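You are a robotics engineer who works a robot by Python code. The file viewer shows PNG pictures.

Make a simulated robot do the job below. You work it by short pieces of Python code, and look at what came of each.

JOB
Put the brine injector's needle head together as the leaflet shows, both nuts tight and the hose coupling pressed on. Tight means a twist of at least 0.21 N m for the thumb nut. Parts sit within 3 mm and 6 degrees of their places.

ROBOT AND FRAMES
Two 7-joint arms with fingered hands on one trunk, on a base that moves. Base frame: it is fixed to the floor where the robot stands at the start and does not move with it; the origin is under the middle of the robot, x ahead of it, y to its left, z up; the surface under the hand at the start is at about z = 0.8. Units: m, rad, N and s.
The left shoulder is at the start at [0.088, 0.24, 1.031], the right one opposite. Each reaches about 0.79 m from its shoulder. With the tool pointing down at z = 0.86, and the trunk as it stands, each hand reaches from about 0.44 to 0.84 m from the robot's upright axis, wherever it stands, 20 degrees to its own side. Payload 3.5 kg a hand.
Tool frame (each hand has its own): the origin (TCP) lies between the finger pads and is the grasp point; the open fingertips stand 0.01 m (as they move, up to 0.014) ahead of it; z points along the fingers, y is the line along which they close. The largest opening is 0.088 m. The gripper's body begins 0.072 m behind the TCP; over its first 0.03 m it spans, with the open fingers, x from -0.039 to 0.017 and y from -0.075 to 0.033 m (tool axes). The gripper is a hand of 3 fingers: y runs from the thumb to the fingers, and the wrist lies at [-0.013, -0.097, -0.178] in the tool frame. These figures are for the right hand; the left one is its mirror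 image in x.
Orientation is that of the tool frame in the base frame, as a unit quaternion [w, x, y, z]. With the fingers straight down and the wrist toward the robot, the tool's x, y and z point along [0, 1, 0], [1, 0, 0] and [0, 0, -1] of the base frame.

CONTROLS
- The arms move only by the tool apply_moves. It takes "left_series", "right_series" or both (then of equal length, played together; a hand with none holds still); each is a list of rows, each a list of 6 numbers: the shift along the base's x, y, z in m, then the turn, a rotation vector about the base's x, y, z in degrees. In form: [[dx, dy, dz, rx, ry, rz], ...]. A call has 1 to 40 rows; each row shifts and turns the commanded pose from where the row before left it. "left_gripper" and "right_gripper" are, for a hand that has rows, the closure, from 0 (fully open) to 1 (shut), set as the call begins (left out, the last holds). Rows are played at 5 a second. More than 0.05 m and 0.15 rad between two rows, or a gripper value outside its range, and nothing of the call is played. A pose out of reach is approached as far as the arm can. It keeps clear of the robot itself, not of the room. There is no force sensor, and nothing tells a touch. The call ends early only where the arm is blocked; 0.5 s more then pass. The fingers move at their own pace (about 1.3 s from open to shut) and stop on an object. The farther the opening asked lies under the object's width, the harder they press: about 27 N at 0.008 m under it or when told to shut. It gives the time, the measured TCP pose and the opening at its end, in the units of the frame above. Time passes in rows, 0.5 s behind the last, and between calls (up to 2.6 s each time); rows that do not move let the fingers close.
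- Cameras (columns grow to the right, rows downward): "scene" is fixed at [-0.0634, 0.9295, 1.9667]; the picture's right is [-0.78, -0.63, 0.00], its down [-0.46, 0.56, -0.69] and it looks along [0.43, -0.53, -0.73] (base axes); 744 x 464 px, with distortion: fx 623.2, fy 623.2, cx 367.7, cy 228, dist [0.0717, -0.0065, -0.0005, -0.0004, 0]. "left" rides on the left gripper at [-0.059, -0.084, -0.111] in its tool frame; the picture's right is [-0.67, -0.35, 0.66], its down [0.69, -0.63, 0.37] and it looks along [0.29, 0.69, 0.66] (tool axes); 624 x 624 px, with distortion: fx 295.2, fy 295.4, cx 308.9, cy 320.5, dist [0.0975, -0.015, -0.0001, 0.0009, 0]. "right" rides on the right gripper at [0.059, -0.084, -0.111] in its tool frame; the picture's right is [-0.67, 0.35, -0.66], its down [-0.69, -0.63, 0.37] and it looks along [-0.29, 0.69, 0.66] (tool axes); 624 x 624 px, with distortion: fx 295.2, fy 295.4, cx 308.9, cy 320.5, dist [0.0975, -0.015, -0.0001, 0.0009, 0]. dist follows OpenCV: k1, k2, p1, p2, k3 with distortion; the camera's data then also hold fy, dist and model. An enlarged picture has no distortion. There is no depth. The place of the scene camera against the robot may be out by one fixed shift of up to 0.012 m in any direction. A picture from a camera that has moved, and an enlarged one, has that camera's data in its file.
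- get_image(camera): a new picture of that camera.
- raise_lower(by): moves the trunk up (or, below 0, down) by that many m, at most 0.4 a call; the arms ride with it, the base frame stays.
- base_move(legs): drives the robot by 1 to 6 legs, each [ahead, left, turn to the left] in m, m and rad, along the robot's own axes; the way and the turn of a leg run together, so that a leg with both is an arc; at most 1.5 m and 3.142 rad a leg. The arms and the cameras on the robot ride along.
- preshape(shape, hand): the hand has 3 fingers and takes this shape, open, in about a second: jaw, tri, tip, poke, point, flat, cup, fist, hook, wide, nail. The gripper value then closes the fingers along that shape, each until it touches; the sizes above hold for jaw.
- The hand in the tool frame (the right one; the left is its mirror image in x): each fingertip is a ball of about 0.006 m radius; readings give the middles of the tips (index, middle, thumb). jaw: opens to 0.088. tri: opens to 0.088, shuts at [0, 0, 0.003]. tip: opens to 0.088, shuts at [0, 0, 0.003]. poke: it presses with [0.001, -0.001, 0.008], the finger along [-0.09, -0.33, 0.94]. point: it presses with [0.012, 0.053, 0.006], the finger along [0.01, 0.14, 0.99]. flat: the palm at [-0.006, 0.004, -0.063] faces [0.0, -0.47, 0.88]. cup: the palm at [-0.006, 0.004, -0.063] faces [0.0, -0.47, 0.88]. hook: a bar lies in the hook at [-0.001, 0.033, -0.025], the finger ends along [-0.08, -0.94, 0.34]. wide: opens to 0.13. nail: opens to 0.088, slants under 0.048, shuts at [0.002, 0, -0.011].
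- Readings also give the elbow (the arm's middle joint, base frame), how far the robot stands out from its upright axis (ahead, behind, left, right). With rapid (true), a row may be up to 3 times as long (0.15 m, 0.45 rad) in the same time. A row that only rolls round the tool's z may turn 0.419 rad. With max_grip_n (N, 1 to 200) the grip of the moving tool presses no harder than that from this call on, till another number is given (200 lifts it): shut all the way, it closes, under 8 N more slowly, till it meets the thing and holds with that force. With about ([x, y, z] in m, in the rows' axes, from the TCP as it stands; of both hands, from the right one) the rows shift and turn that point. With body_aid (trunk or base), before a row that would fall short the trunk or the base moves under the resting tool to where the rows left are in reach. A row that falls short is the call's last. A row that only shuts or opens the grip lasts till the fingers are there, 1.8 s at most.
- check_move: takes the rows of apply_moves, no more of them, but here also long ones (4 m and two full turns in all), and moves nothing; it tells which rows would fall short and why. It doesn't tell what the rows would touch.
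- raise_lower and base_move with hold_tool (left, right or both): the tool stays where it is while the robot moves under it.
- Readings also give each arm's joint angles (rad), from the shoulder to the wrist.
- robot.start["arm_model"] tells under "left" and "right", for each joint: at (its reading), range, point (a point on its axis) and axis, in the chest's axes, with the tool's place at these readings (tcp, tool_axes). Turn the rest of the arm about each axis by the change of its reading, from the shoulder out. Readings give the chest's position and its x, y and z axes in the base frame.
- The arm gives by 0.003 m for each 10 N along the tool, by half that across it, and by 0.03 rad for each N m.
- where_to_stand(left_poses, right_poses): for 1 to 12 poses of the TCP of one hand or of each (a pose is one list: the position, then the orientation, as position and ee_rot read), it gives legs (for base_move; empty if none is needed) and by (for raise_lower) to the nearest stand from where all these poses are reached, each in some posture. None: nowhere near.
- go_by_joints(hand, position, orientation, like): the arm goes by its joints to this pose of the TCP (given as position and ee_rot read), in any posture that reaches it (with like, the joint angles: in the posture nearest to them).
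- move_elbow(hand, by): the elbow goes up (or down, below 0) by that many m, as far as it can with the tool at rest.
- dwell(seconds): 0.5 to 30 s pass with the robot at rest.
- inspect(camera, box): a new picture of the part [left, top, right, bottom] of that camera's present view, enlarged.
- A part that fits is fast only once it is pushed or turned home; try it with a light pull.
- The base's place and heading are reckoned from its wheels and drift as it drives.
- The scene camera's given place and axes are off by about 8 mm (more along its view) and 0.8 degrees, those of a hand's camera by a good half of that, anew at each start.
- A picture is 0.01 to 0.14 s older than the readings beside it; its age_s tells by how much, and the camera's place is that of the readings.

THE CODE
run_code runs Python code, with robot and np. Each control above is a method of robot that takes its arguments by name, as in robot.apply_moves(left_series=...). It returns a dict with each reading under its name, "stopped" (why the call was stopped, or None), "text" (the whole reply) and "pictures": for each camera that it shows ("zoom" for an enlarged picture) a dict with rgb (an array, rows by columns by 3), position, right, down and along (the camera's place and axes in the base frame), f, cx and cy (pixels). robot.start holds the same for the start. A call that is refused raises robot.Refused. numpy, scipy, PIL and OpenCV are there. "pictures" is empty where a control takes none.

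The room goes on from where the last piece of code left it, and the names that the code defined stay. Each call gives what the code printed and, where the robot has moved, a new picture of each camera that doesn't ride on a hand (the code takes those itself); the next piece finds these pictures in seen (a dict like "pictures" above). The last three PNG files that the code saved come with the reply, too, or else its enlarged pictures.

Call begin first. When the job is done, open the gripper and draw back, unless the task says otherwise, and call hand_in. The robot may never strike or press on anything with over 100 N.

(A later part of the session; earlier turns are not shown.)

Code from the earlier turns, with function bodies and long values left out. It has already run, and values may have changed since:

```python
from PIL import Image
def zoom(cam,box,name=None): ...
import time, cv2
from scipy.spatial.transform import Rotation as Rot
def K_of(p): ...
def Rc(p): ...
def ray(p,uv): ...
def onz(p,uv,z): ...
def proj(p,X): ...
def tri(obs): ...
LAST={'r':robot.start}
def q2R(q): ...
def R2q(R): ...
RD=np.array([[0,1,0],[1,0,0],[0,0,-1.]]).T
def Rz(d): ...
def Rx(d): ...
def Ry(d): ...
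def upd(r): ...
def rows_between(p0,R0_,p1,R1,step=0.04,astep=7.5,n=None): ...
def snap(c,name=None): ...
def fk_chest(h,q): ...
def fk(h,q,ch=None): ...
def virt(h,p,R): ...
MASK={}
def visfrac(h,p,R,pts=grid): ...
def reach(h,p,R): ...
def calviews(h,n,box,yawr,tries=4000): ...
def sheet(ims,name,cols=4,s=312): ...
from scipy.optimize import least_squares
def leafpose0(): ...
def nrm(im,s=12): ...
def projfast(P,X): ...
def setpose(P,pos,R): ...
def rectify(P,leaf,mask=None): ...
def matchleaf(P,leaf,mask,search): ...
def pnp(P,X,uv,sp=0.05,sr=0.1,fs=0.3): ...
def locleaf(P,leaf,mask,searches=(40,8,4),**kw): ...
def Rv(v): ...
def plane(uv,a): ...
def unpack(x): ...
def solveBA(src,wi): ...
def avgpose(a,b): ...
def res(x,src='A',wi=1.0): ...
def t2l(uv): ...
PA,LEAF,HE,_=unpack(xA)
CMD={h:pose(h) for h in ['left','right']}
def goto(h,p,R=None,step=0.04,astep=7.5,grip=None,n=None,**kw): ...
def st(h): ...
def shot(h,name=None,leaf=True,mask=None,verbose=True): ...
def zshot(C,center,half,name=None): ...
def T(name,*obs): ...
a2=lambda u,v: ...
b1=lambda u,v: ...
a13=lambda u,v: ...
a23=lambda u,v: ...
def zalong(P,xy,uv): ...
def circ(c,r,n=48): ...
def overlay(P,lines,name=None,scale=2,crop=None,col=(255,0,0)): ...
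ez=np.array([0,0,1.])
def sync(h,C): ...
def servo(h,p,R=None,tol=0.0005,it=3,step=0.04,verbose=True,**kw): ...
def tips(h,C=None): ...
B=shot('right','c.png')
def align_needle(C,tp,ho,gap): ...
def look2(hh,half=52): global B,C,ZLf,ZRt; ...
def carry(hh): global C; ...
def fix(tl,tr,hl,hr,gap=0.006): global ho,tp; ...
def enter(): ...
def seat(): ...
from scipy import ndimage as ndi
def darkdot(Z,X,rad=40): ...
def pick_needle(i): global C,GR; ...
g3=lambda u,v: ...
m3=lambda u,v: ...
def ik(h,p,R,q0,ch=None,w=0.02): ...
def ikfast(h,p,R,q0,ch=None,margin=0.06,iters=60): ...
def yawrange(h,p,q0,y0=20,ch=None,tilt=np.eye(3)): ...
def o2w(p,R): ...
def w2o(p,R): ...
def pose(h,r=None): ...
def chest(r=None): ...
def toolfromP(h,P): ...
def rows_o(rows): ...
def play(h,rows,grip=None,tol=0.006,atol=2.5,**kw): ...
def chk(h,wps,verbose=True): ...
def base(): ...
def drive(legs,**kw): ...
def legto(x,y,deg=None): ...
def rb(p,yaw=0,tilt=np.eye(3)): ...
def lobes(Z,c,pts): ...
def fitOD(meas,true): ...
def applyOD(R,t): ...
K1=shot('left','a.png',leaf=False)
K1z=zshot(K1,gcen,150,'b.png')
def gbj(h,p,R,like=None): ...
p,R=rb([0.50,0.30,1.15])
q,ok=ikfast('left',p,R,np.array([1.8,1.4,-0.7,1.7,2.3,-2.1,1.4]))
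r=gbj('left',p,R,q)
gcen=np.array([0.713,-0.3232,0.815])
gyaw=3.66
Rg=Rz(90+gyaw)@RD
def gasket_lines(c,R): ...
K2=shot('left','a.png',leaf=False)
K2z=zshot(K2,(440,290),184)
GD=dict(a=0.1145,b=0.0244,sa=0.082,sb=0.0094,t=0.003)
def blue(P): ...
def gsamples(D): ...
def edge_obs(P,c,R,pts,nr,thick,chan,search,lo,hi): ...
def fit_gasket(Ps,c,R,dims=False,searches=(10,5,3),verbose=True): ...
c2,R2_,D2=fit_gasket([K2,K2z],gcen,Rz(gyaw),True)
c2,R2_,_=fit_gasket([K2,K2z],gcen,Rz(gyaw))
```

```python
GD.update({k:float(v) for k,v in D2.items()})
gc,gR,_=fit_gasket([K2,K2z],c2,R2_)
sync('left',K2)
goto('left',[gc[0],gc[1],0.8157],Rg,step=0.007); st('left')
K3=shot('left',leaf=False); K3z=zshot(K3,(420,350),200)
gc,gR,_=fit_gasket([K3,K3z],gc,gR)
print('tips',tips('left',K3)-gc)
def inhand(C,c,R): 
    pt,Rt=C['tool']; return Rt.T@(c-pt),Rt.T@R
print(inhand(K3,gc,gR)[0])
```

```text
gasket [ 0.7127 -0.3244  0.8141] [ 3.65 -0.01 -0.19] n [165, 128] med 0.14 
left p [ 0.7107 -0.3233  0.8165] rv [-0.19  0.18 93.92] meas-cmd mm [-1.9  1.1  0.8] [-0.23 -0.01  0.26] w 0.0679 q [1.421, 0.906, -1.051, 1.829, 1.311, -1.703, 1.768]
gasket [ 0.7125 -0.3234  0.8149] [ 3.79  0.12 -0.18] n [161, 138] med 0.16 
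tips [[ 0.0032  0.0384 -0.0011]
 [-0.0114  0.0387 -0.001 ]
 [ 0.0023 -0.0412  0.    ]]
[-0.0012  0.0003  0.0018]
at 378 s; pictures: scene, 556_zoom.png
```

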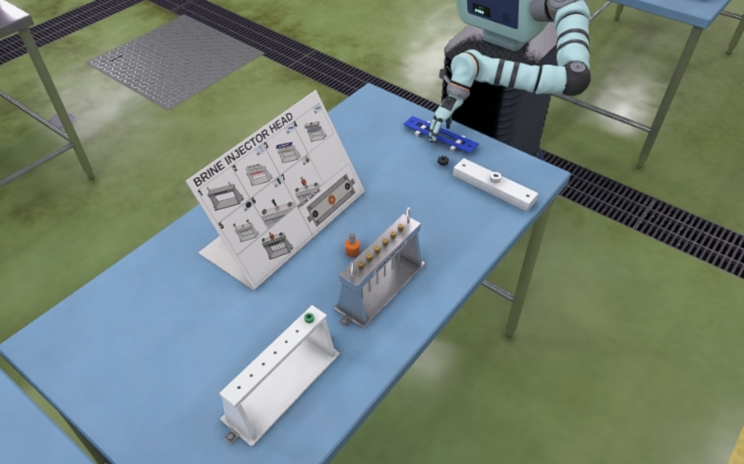

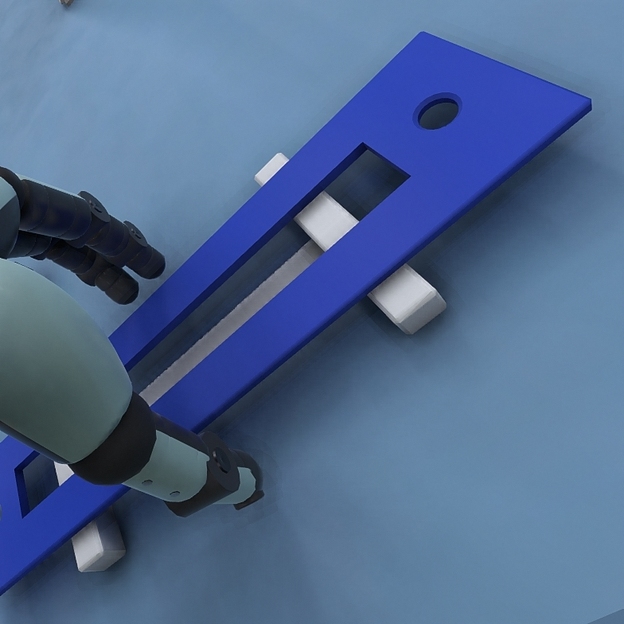

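```python
sync('left',K3)
goto('left',K3['tool'][0]+K3['tool'][1]@np.array([-0.001,0,0]))
r=play('left',[[0]*6]*2,1.0,max_grip_n=10); st('left'); print(r['left_fingertips'])
def gasket_now(h='left',leaf=False,name='a.png'):
    global GH,KK
    KK=shot(h,leaf=leaf); Z=zshot(KK,(420,350),200); pt,Rt=KK['tool']
    c,R,_=fit_gasket([KK,Z],pt+Rt@GH[0],Rt@GH[1],searches=(16,8,4,3)); GH=inhand(KK,c,R)
    print('in hand',GH[0]*1000,Rot.from_matrix(GH[1]@GH0[1].T).as_rotvec(degrees=True).round(2))
    return c,R,overlay(KK,gasket_lines(c,R),name,scale=2)
GH=GH0=inhand(K3,gc,gR)
_=gasket_now()
goto('left',CMD['left'][0]+[0,0,0.04],step=0.006); st('left'); print(LAST['r']['left_fingertips'])
_=gasket_now()
```

```text
left p [ 0.713  -0.3245  0.815 ] rv [-0.1   0.27 93.92] meas-cmd mm [ 0.7 -0.8 -1.7] [-0.03  0.16 -0.05] w 0.0447 q [1.422, 0.902, -1.052, 1.829, 1.309, -1.705, 1.772]
[[-0.0071, 0.0281, 0.0031], [0.0065, 0.0283, 0.0036], [0.0007, -0.0301, 0.0023]]
gasket [ 0.7132 -0.3253  0.8146] [ 3.71  0.37 -0.24] n [163, 138] med 0.171 
in hand [-0.1739 -1.1727  1.1522] [-0.01  0.15  0.13]
left p [ 0.7118 -0.3252  0.8561] rv [-0.19  0.36 93.92] meas-cmd mm [-0.4 -1.5 -0.6] [-0.15  0.16 -0.05] w 0.0443 q [1.494, 0.929, -1.025, 1.843, 1.422, -1.775, 1.784]
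[[-0.0072, 0.0276, 0.0035], [0.0076, 0.0269, 0.0024], [-0.0007, -0.0307, 0.0029]]
gasket [ 0.713  -0.3263  0.8544] [4.51 1.3  0.01] n [164, 140] med 0.159 
in hand [-0.2096 -1.715   1.5374] [-0.34  1.06 -0.7 ]
at 382 s; pictures: scene, a.png
```

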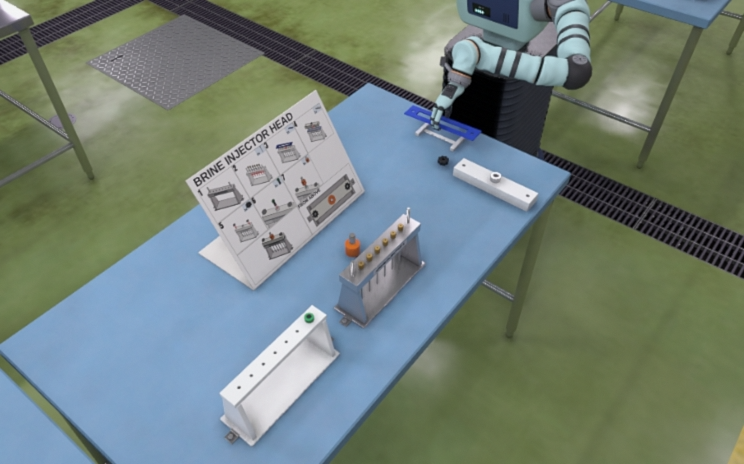

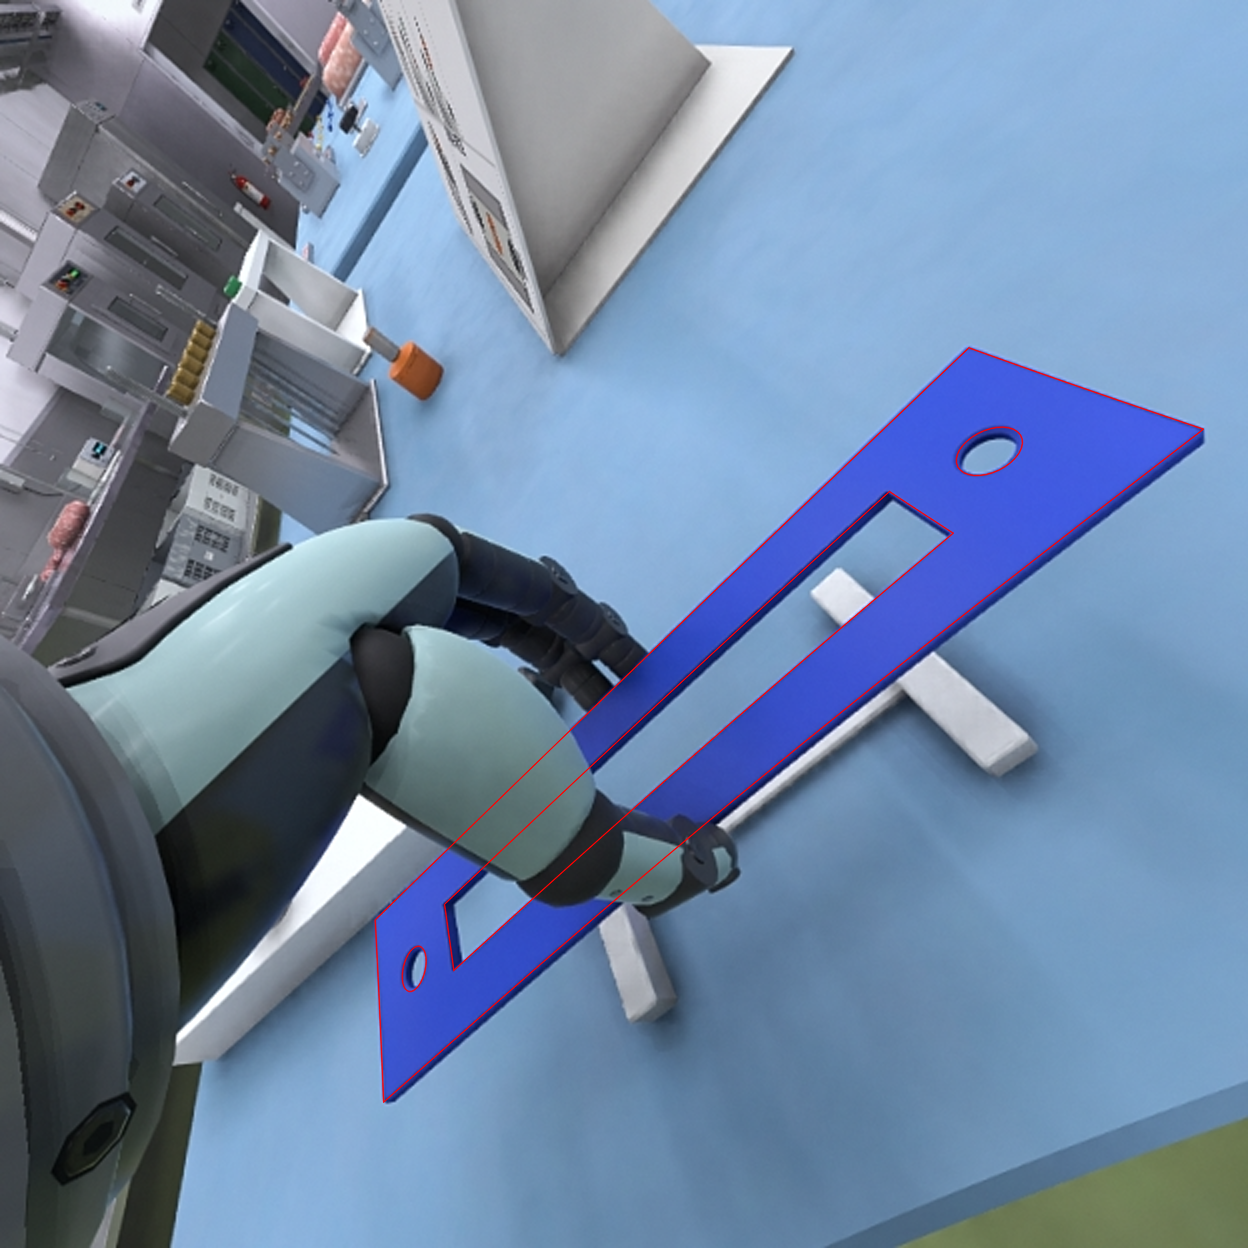

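```python
goto('left',CMD['left'][0]+[0,0,0.08],step=0.02)
goto('left',*rb([0.52,0.20,1.10]),step=0.025); st('left')
_=gasket_now()
r=legto(-0.08,-0.93); _=gasket_now(); print(r['left_width'],r['right_width'])
r=legto(-0.08,-0.93,0); print(r['left_width'],r['right_width'])
r=legto(-0.08,0.03,0); print(r['left_width'],r['right_width'])
_=gasket_now()
V4=shot('right','b.png',leaf=False)
```

```text
left p [ 0.6355 -0.4197  1.0997] rv [ 0.09 -0.09 92.55] meas-cmd mm [ 1.1 -1.9 -0.3] [0.11 0.   0.22] w 0.0437 q [1.972, 1.354, -0.901, 1.963, 2.229, -2.107, 1.787]
gasket [ 0.6353 -0.421   1.0974] [ 0.88  0.59 -0.04] n [161, 138] med 0.191 
in hand [ 0.2987 -1.556   1.3876] [0.13 0.47 1.51]
base [-0.0864 -0.9267 91.3004] stands out [0.57, 0.257, 0.517, 0.523] 
gasket [-0.3009 -0.4205  1.0971] [ 0.49  0.26 -0.33] n [164, 140] med 0.263 
in hand [ 0.0136 -1.5811  1.1932] [0.25 0.13 0.54]
0.0436 0.0211
base [-0.0825 -0.9316  0.2002] stands out [0.57, 0.252, 0.516, 0.524] 
0.0437 0.0209
base [-0.0803  0.0517 -0.7739] stands out [0.57, 0.253, 0.516, 0.524] 
0.0435 0.0212
gasket [0.4339 0.2468 1.0969] [-90.87  -0.65  -0.08] n [164, 140] med 0.173 
in hand [ 0.021  -1.1712  1.7066] [ 0.12 -0.88  0.12]
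at 401 s; pictures: scene, a.png, b.png
```

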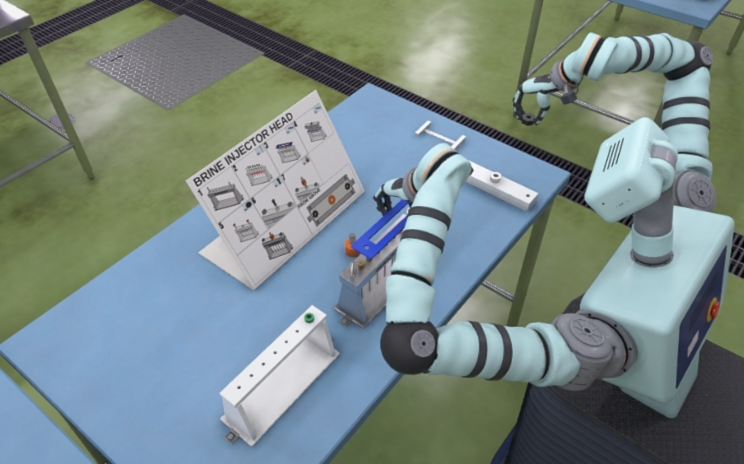

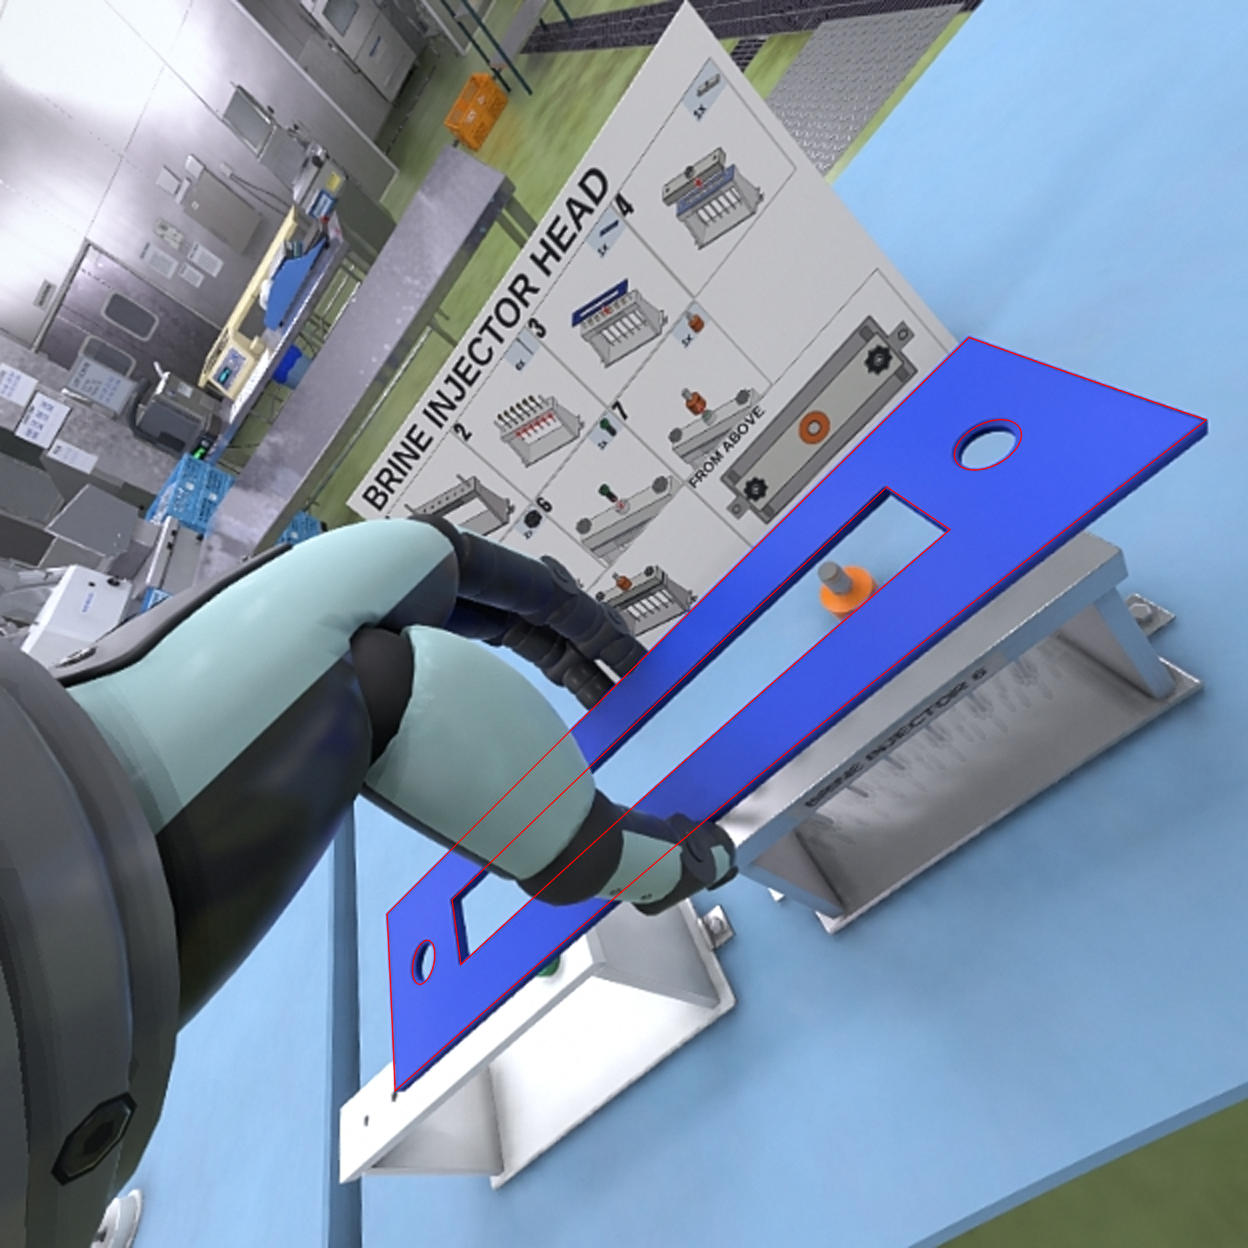

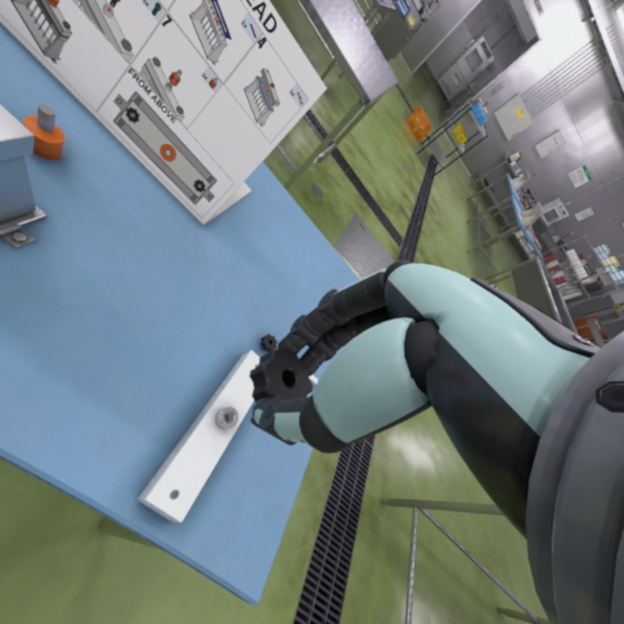

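```python
def reloc(hs=('left','right'),searches=(70,30,8,4)):
    me=[];tr=[]
    for h in hs:
        C=shot(h,leaf=False)
        Q,idx,uv,e=locleaf(C,LEAF,MASK[h],searches)
        if Q is None or (e<0.4).sum()<30: print(h,'no leaf',len(idx)); continue
        dR=Rot.from_matrix(Rc(Q)@Rc(C).T).as_rotvec(degrees=True)
        print(h,len(idx),(e<0.4).sum(),np.median(e).round(2),((Q['position']-C['position'])*1000).round(1),dR.round(2))
        Rt=Rc(Q)@HE[h][1].T; pt=Q['position']-Rt@HE[h][0]
        for d in ([0.1,0,0],[-0.1,0,0],[0,0.1,0],[0,-0.1,0]):
            me.append(C['tool'][0]+C['tool'][1]@np.array(d)); tr.append(pt+Rt@np.array(d))
    me=np.array(me)[:,:2];tr=np.array(tr)[:,:2];a=me-me.mean(0);b=tr-tr.mean(0)
    th=np.arctan2((a[:,0]*b[:,1]-a[:,1]*b[:,0]).sum(),(a*b).sum()); R=Rz(np.degrees(th)); t=np.r_[tr.mean(0)-R[:2,:2]@me.mean(0),0]
    applyOD(R,t); print('OD change',np.degrees(th).round(2),t,'base',base())
reloc()
r=legto(-0.02,0.04,0)
reloc()
```

```text
left 121 121 0.04 [ 5.1 -2.7 -0.2] [0.01 0.04 1.01]
right 72 72 0.07 [11.8 -3.7  0.1] [ 0.1  -0.03  1.15]
OD change 1.22 [ 0.0095 -0.0101  0.    ] base [-0.0719  0.0399  0.4438]
base [-0.0208  0.0403  0.2719] stands out [0.57, 0.245, 0.516, 0.524] 
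left 94 94 0.04 [-0.7  0.1  1.5] [ 0.12 -0.04 -0.08]
right 60 60 0.09 [-0.9  0.7  0.4] [ 0.04 -0.04  0.01]
OD change -0.05 [-0.0007  0.0009  0.    ] base [-0.0215  0.0413  0.2196]
at 403 s; pictures: scene
```

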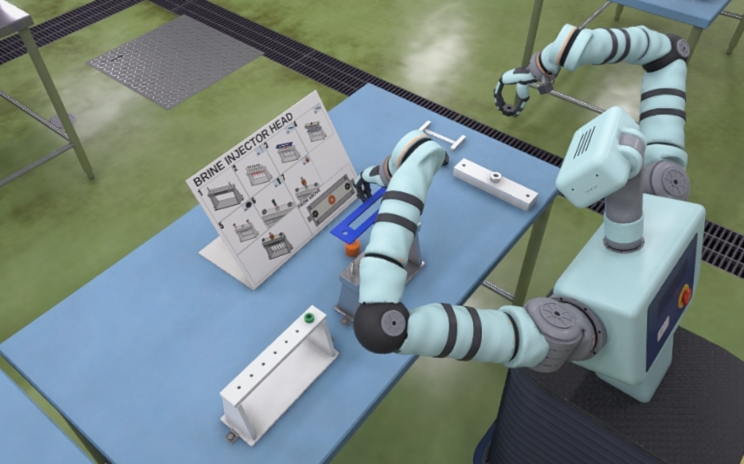

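```python
pn=np.array([0.56,-0.05,0.8165])
chk('right',[(pn+[0,0,0.1],RD),(pn,RD)])
goto('right',pn+[0,0,0.1],RD,step=0.03)
C=servo('right',pn+[0,0,0.02],RD,it=0,step=0.02)
Z=zshot(C,C['tool'][0],90)
goto('right',pn,RD,step=0.004); st('right')
C=shot('right'); Z2=zshot(C,C['tool'][0],90)
play('right',[[0]*6]*2,0.4)
goto('right',pn+[0,0,0.06],step=0.015)
K1=shot('right'); K1z=zshot(K1,pn,60)
Image.fromarray(np.hstack([Z['rgb'],Z2['rgb'],K1z['rgb']])).save('a.png')
```

```text
every row is in reach
right fingertips at the last pose, as now bent (base frame): [[0.596, -0.054, 0.814], [0.594, -0.068, 0.815], [0.56, -0.058, 0.815]]
  servo False [ 0.47 -0.57  1.21] [-0.05 -0.08  0.1 ]
right p [ 0.5615 -0.0484  0.8169] rv [-0.08 -0.08  0.1 ] meas-cmd mm [1.5 1.6 0.4] [-0.08 -0.08  0.1 ] w 0.021 q [1.838, 0.944, -1.581, 1.915, 1.342, -1.422, 1.983]
 leaf 15 0.1 vis-meas [ 1.41  0.53 -0.62] vis-cmd [ 0.68  1.25 -0.04] [-0.01 -0.13  0.08]
at 412 s; pictures: scene, a.png
```

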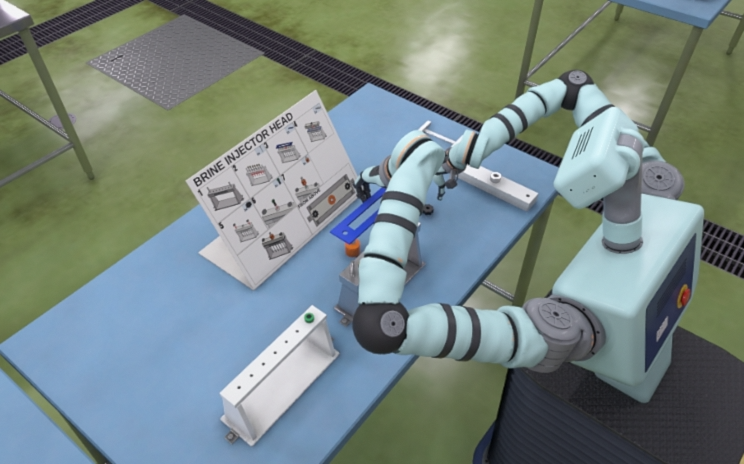

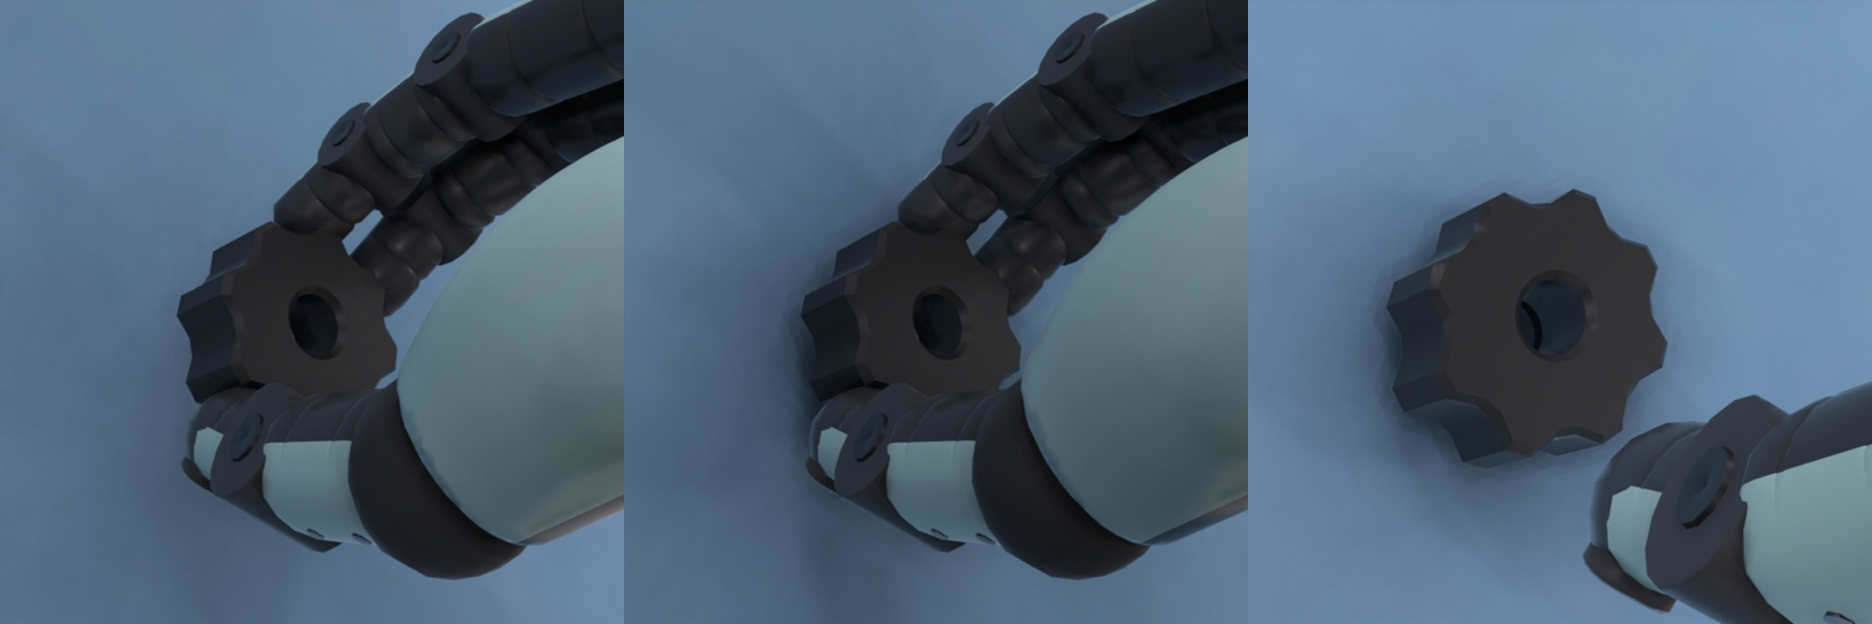

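```python
nut2=onz(K1z,(1556-1248,315),0.8175); print(nut2)
SL=np.array([0.5015,0.3145,0.979]); SR=np.array([0.5045,0.1183,0.979]); FC=np.r_[(SL+SR)[:2]/2,0.933]
FY=np.degrees(np.arctan2(SR[1]-SL[1],SR[0]-SL[0])); RF=Rz(FY); print(FC,FY)
goto('right',[0.52,-0.10,1.0],grip=0.0)
goto('right',[0.44,-0.08,1.05],Rz(40)@Rx(20)@RD); st('right')
def place_pose(c,R,IH):
    Rt=R@IH[1].T; return c-Rt@IH[0],Rt
p,R=place_pose(FC+[0,0,0.10],RF,GH); goto('left',p,R,step=0.02)
c,Rg_,_=gasket_now(leaf=True); sync('left',KK)
p,R=place_pose(FC+[0,0,0.060],RF,GH); goto('left',p,R,step=0.01)
def gcheck():
    global B
    c,R,_=gasket_now(leaf=True,name=None); sync('left',KK)
    hr=c+R@[0.098,0,0]; hl=c+R@[-0.098,0,0]
    print('hole-stud R',((hr-SR)*1000).round(1),'L',((hl-SL)*1000).round(1))
    B=shot('right',verbose=False); L=gasket_lines(c,R)+[circ(SR,0.003),circ(SL,0.003)]
    ims=[overlay(zshot(P_,X,52),L,scale=1) for P_,X in[(KK,SR),(KK,SL),(B,SR),(B,SL)]]
    sheet(ims,'a.png',2,624); return c,R
_=gcheck()
```

```text
[ 0.5595 -0.0493  0.8175]
[0.503  0.2164 0.933 ] -89.12398601088202
right p [ 0.441  -0.0786  1.0501] rv [19.47  7.05 39.39] meas-cmd mm [1.  1.4 0.1] [ 0.23  0.19 -0.19] w 0.0819 q [1.958, 1.492, -1.133, 2.063, 2.4, -1.223, 0.843]
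 leaf 103 0.04 vis-meas [ 0.22 -0.33 -0.53] vis-cmd [0.76 0.24 1.73] [ 0.02  0.18 -0.22]
gasket [0.5036 0.2167 1.0349] [-89.15   0.59  -0.31] n [163, 140] med 0.147 
in hand [ 0.0503 -1.3172  1.5223] [ 0.25 -0.31 -0.07]
 leaf 111 0.04 vis-meas [ 1.3   0.2  -0.55] vis-cmd [-0.47  0.54 -0.91] [ 0.18  0.01 -0.07]
gasket [0.5025 0.217  0.9921] [-89.19   0.18  -0.01] n [159, 139] med 0.144 
in hand [ 0.0542 -1.3237  1.5399] [ 0.26 -0.31 -0.07]
hole-stud R [-0.6  0.7 12.8] L [-0.4  0.4 13.4]
at 419 s; pictures: scene, a.png
```

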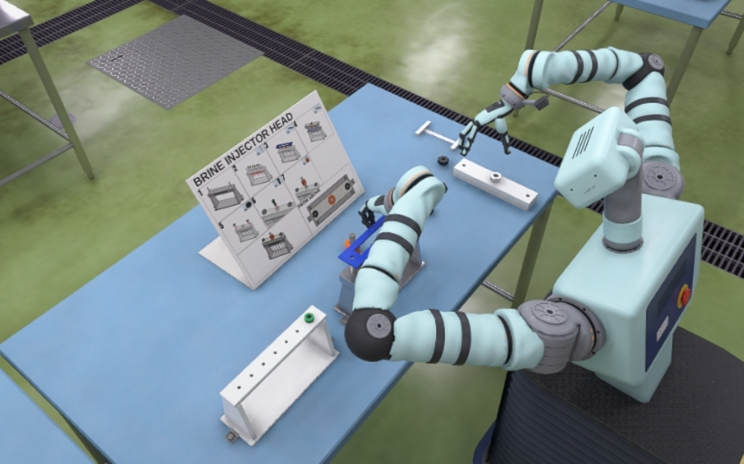

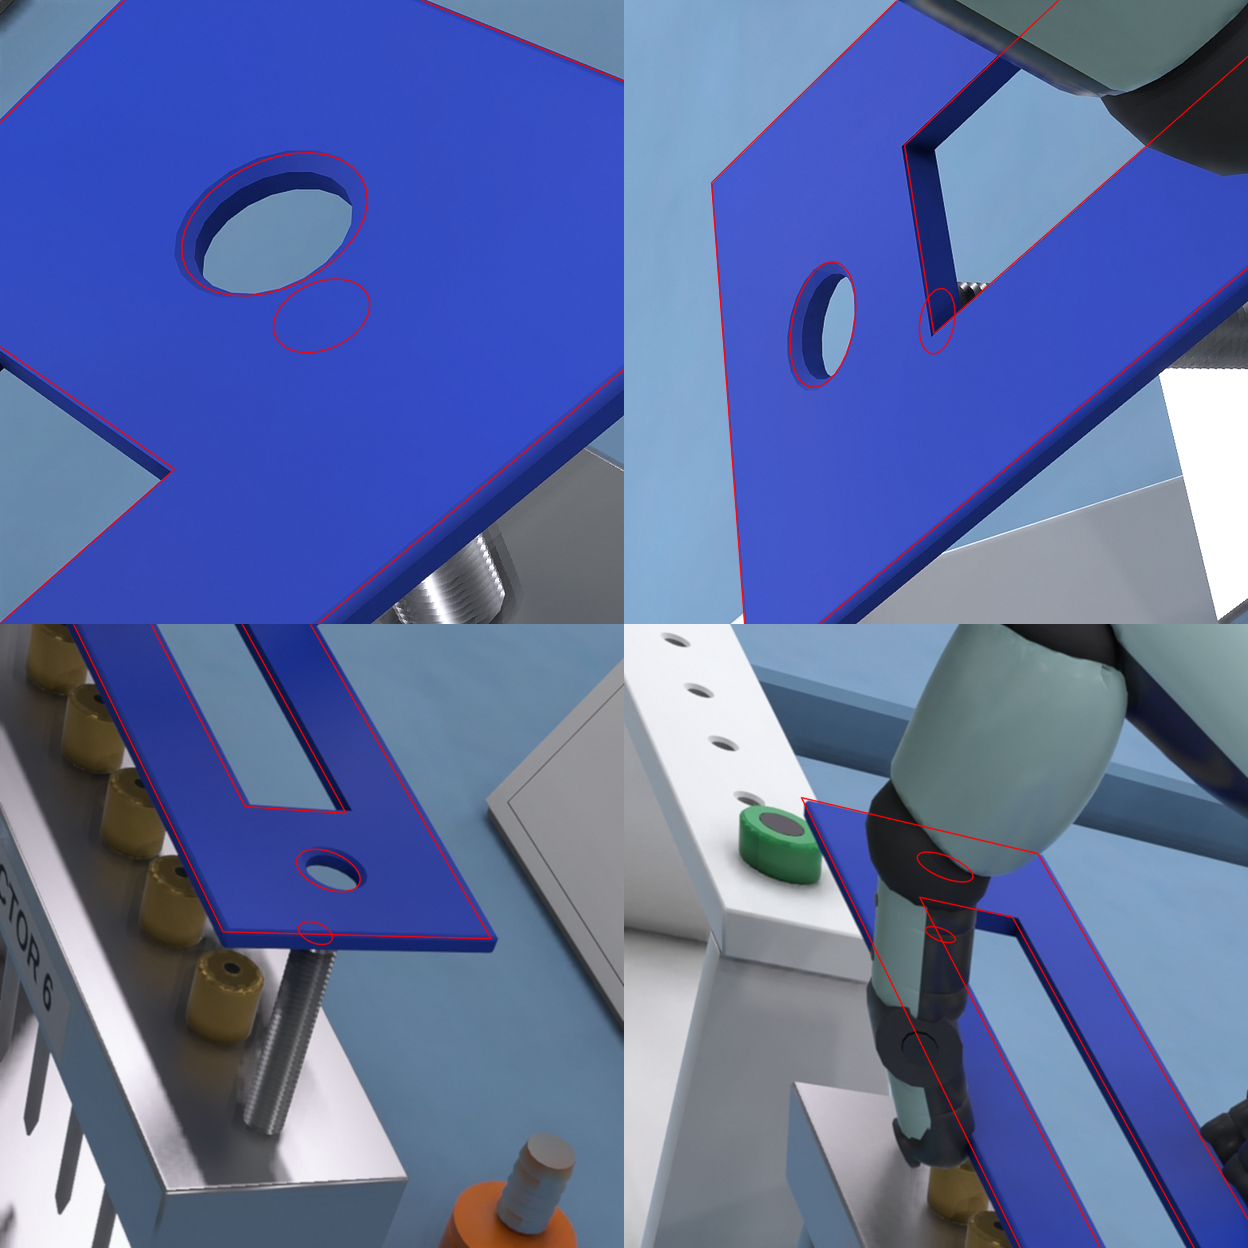

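```python
p,R=place_pose(FC+[0,0,0.0505],RF,GH); goto('left',p,R,step=0.003)
_=gcheck()
```

```text
leaf 114 0.03 vis-meas [ 0.75 -0.67 -0.76] vis-cmd [-0.48  0.26 -0.25] [-0.17 -0.28  0.45]
gasket [0.5025 0.2167 0.9832] [-88.68  -0.16   0.29] n [162, 138] med 0.177 
in hand [ 0.0648 -1.342   1.5383] [ 0.24 -0.29 -0.06]
hole-stud R [0.3 0.4 4.5] L [-1.3  0.1  4. ]
at 420 s; pictures: scene, a.png
```

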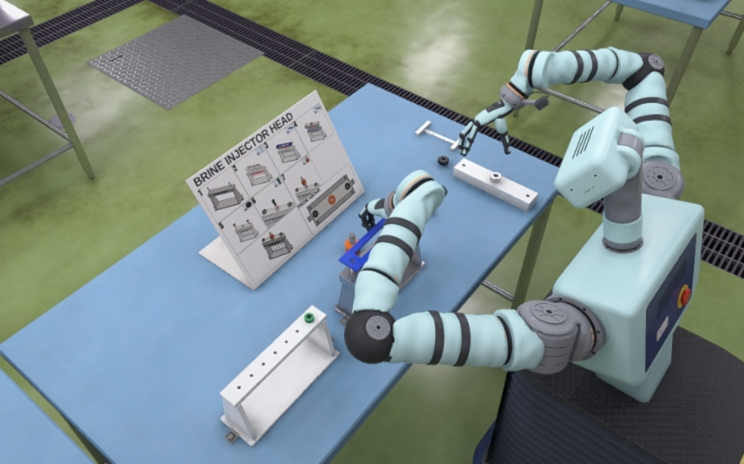

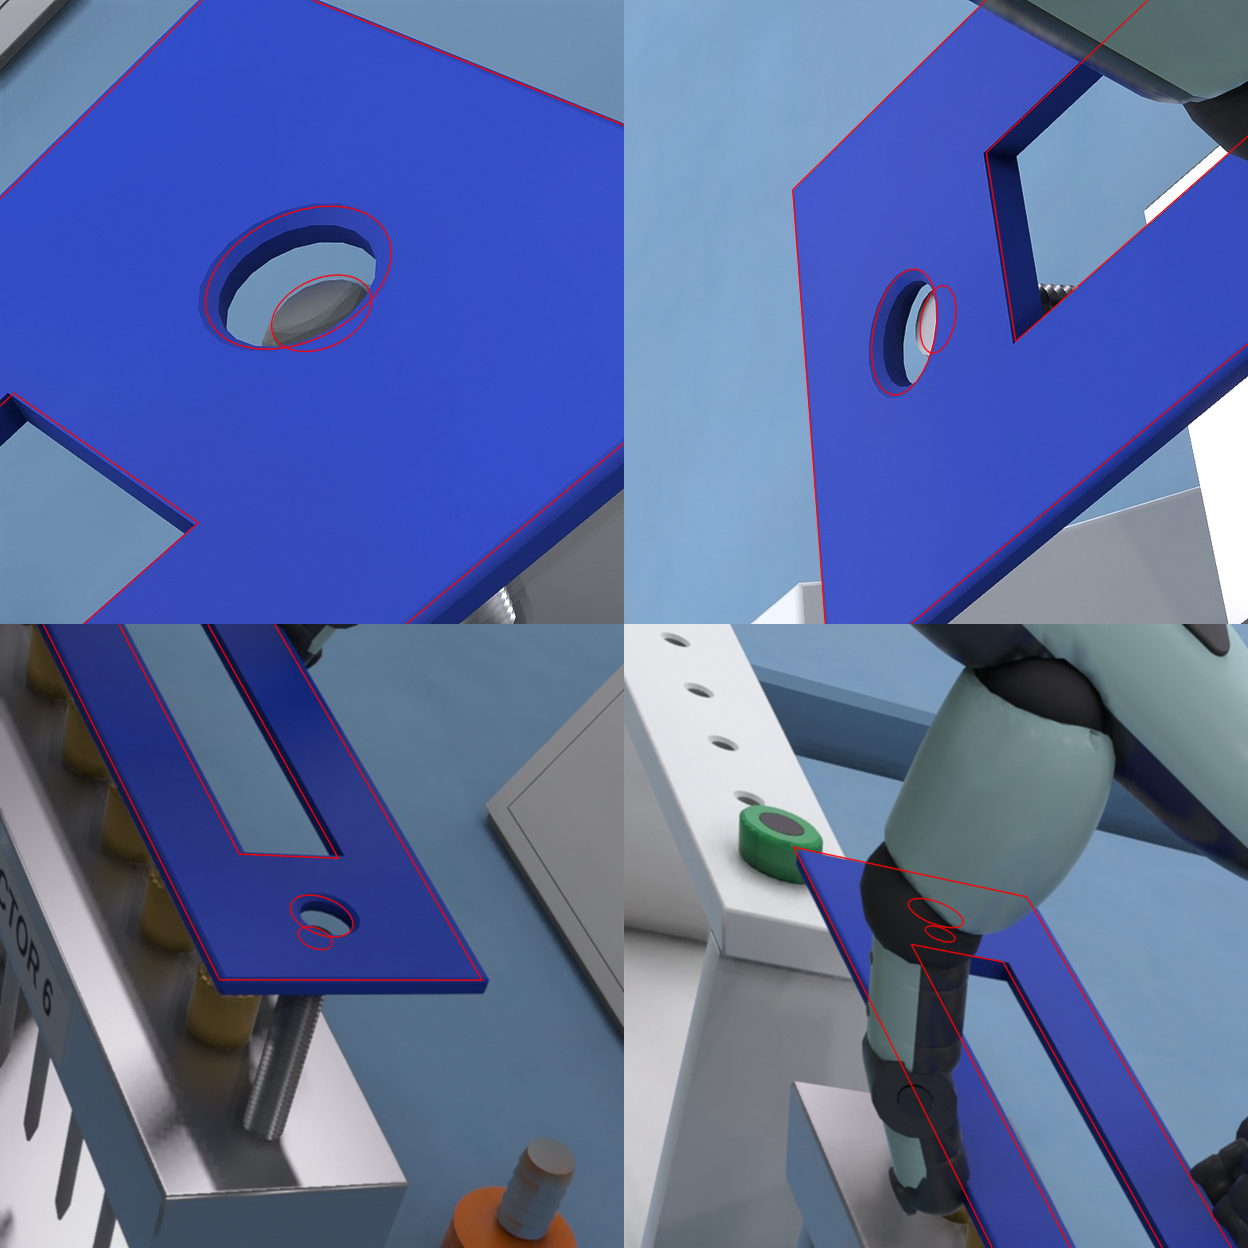

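```python
p,R=place_pose(FC+[0,0,0.0495],RF,GH); goto('left',p,R,step=0.003)
c,R_,_=gasket_now(leaf=True,name=None); sync('left',KK)
print(((c+R_@[0.098,0,0]-SR)*1000).round(1),((c+R_@[-0.098,0,0]-SL)*1000).round(1))
p,R=place_pose(FC+[0,0,0.040],RF,GH); goto('left',p,R,step=0.0012)
_=gcheck()
```

```text
leaf 114 0.04 vis-meas [ 1.09  0.29 -0.62] vis-cmd [ 0.03 -0.4   0.2 ] [-0.13 -0.25 -0.07]
gasket [0.503  0.216  0.9827] [-89.19  -0.13   0.25] n [161, 139] med 0.171 
in hand [ 0.0705 -1.3568  1.531 ] [ 0.24 -0.29 -0.07]
[-0.1 -0.3  3.9] [ 0.1 -0.5  3.5]
 leaf 114 0.04 vis-meas [ 0.69 -0.23 -0.51] vis-cmd [-0.07 -0.39 -0.75] [ 0.24  0.11 -0.07]
gasket [0.503  0.216  0.9721] [-89.56   0.07   0.19] n [160, 140] med 0.172 
in hand [ 0.0478 -1.3268  1.7002] [-0.06 -0.46  0.29]
hole-stud R [-0.8 -0.3 -7. ] L [ 0.7 -0.5 -6.8]
at 422 s; pictures: scene, a.png
```

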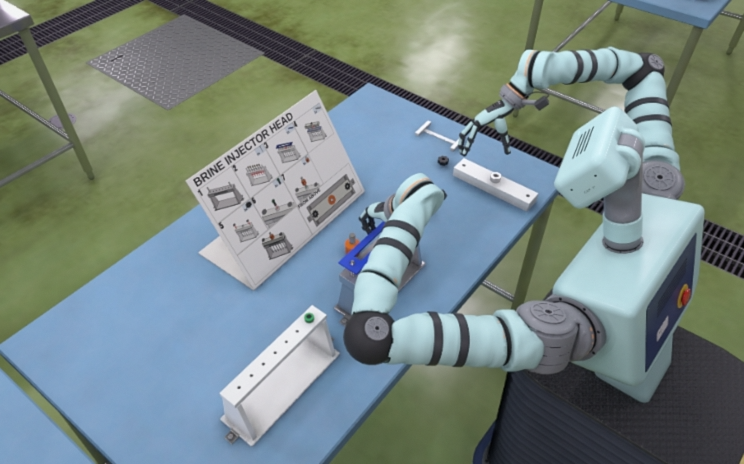

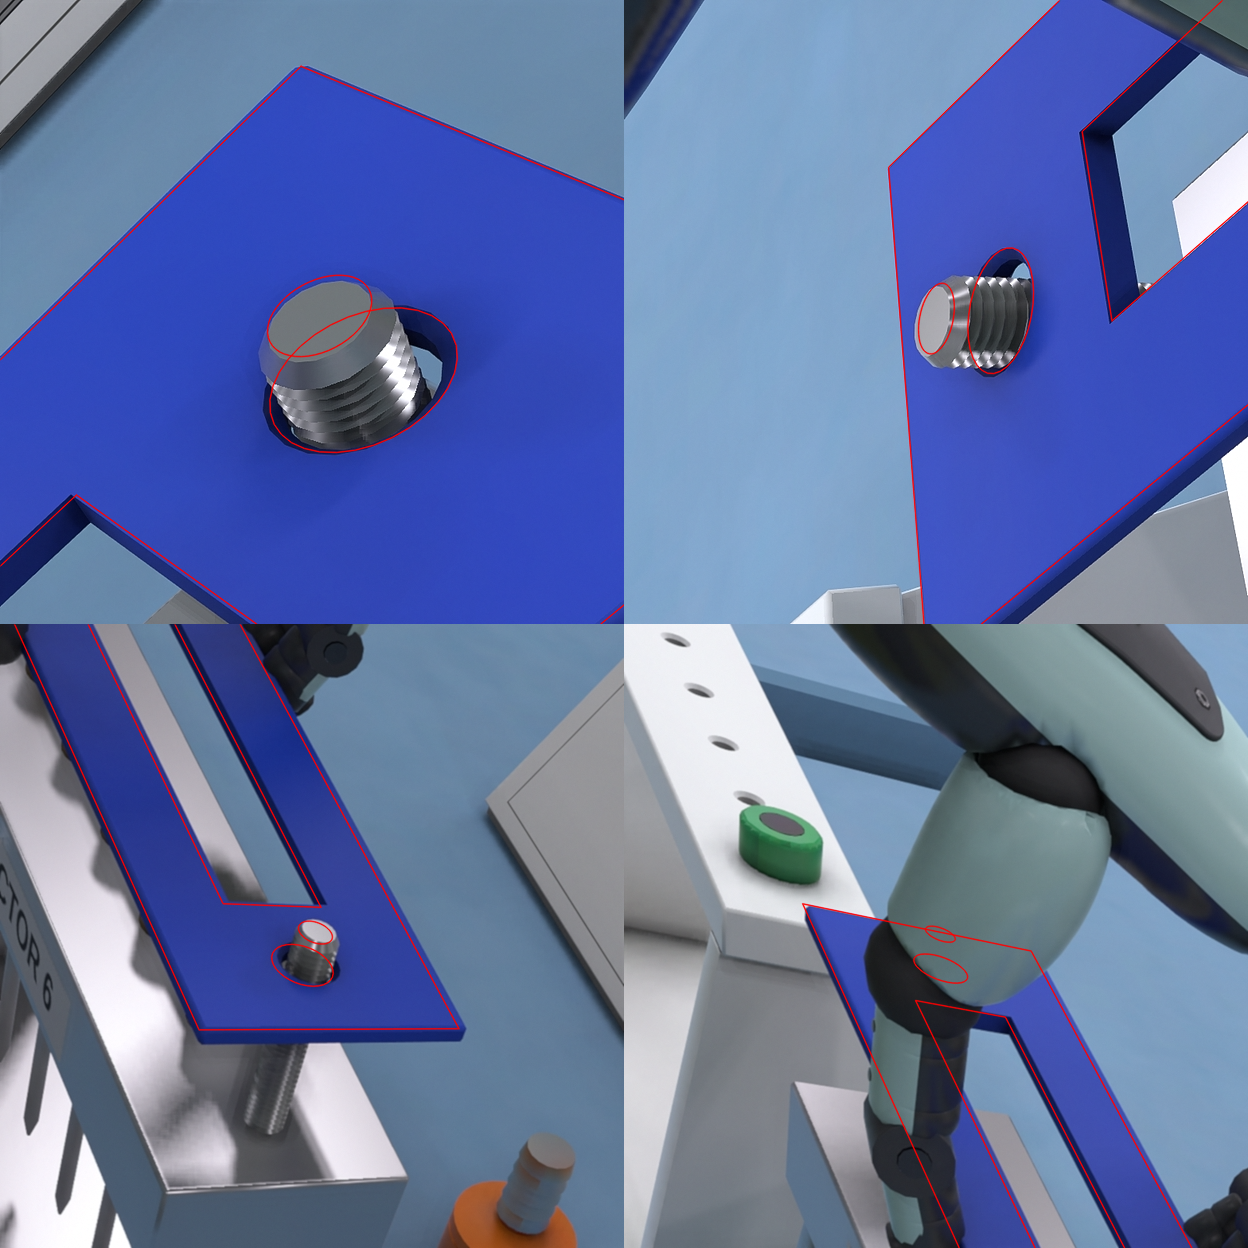

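```python
p,R=place_pose(FC+[0,0,0.020],RF,GH); goto('left',p,R,step=0.003)
c,R_,_=gasket_now(leaf=True,name=None); sync('left',KK)
p,R=place_pose(FC+[0,0,0.005],RF,GH); goto('left',p,R,step=0.002)
c,R_,_=gasket_now(leaf=True,name='b.png'); sync('left',KK)
play('left',[[0]*6]*2,0.25); st('left')
goto('left',CMD['left'][0]+[0,0,0.08],RD,step=0.015)
KK=shot('left'); Z=zshot(KK,FC,150)
c,R_,_=fit_gasket([KK,Z],FC+[0,0,0.003],RF)
B=shot('right',verbose=False); Z2=zshot(B,FC,90)
Image.fromarray(np.hstack([Z['rgb'],Z2['rgb']])).save('a.png')
```

```text
leaf 110 0.04 vis-meas [-0.17 -0.62 -1.13] vis-cmd [-0.12  0.21  0.58] [-0.16  0.18  0.02]
gasket [0.5029 0.2166 0.9536] [-89.13   0.01  -0.3 ] n [158, 139] med 0.212 
in hand [ 0.0958 -1.3281  1.6473] [ 0.06 -0.3   0.32]
 leaf 111 0.04 vis-meas [ 0.61 -0.89 -1.18] vis-cmd [ 0.27  0.86 -0.23] [ 0.2   0.1  -0.02]
gasket [0.5032 0.2172 0.9377] [-89.15   0.44   0.04] n [144, 121] med 0.221 
in hand [ 0.     -1.3588  1.7143] [-0.09 -0.06  0.33]
left p [0.5043 0.2179 0.9413] rv [0.49 0.02 1.4 ] meas-cmd mm [-0.3  0.7  1.9] [ 0.15 -0.06  0.05] w 0.0678 q [1.639, 1.279, -0.986, 2.196, 1.758, -1.861, 1.899]
 leaf 105 0.03 vis-meas [ 0.9  -1.23 -0.23] vis-cmd [-0.19 -0.79  0.72] [ 0.08 -0.16 -0.18]
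gasket [0.5032 0.217  0.9374] [-89.01   0.08  -0.29] n [169, 148] med 0.189
at 429 s; pictures: scene, b.png, a.png
```

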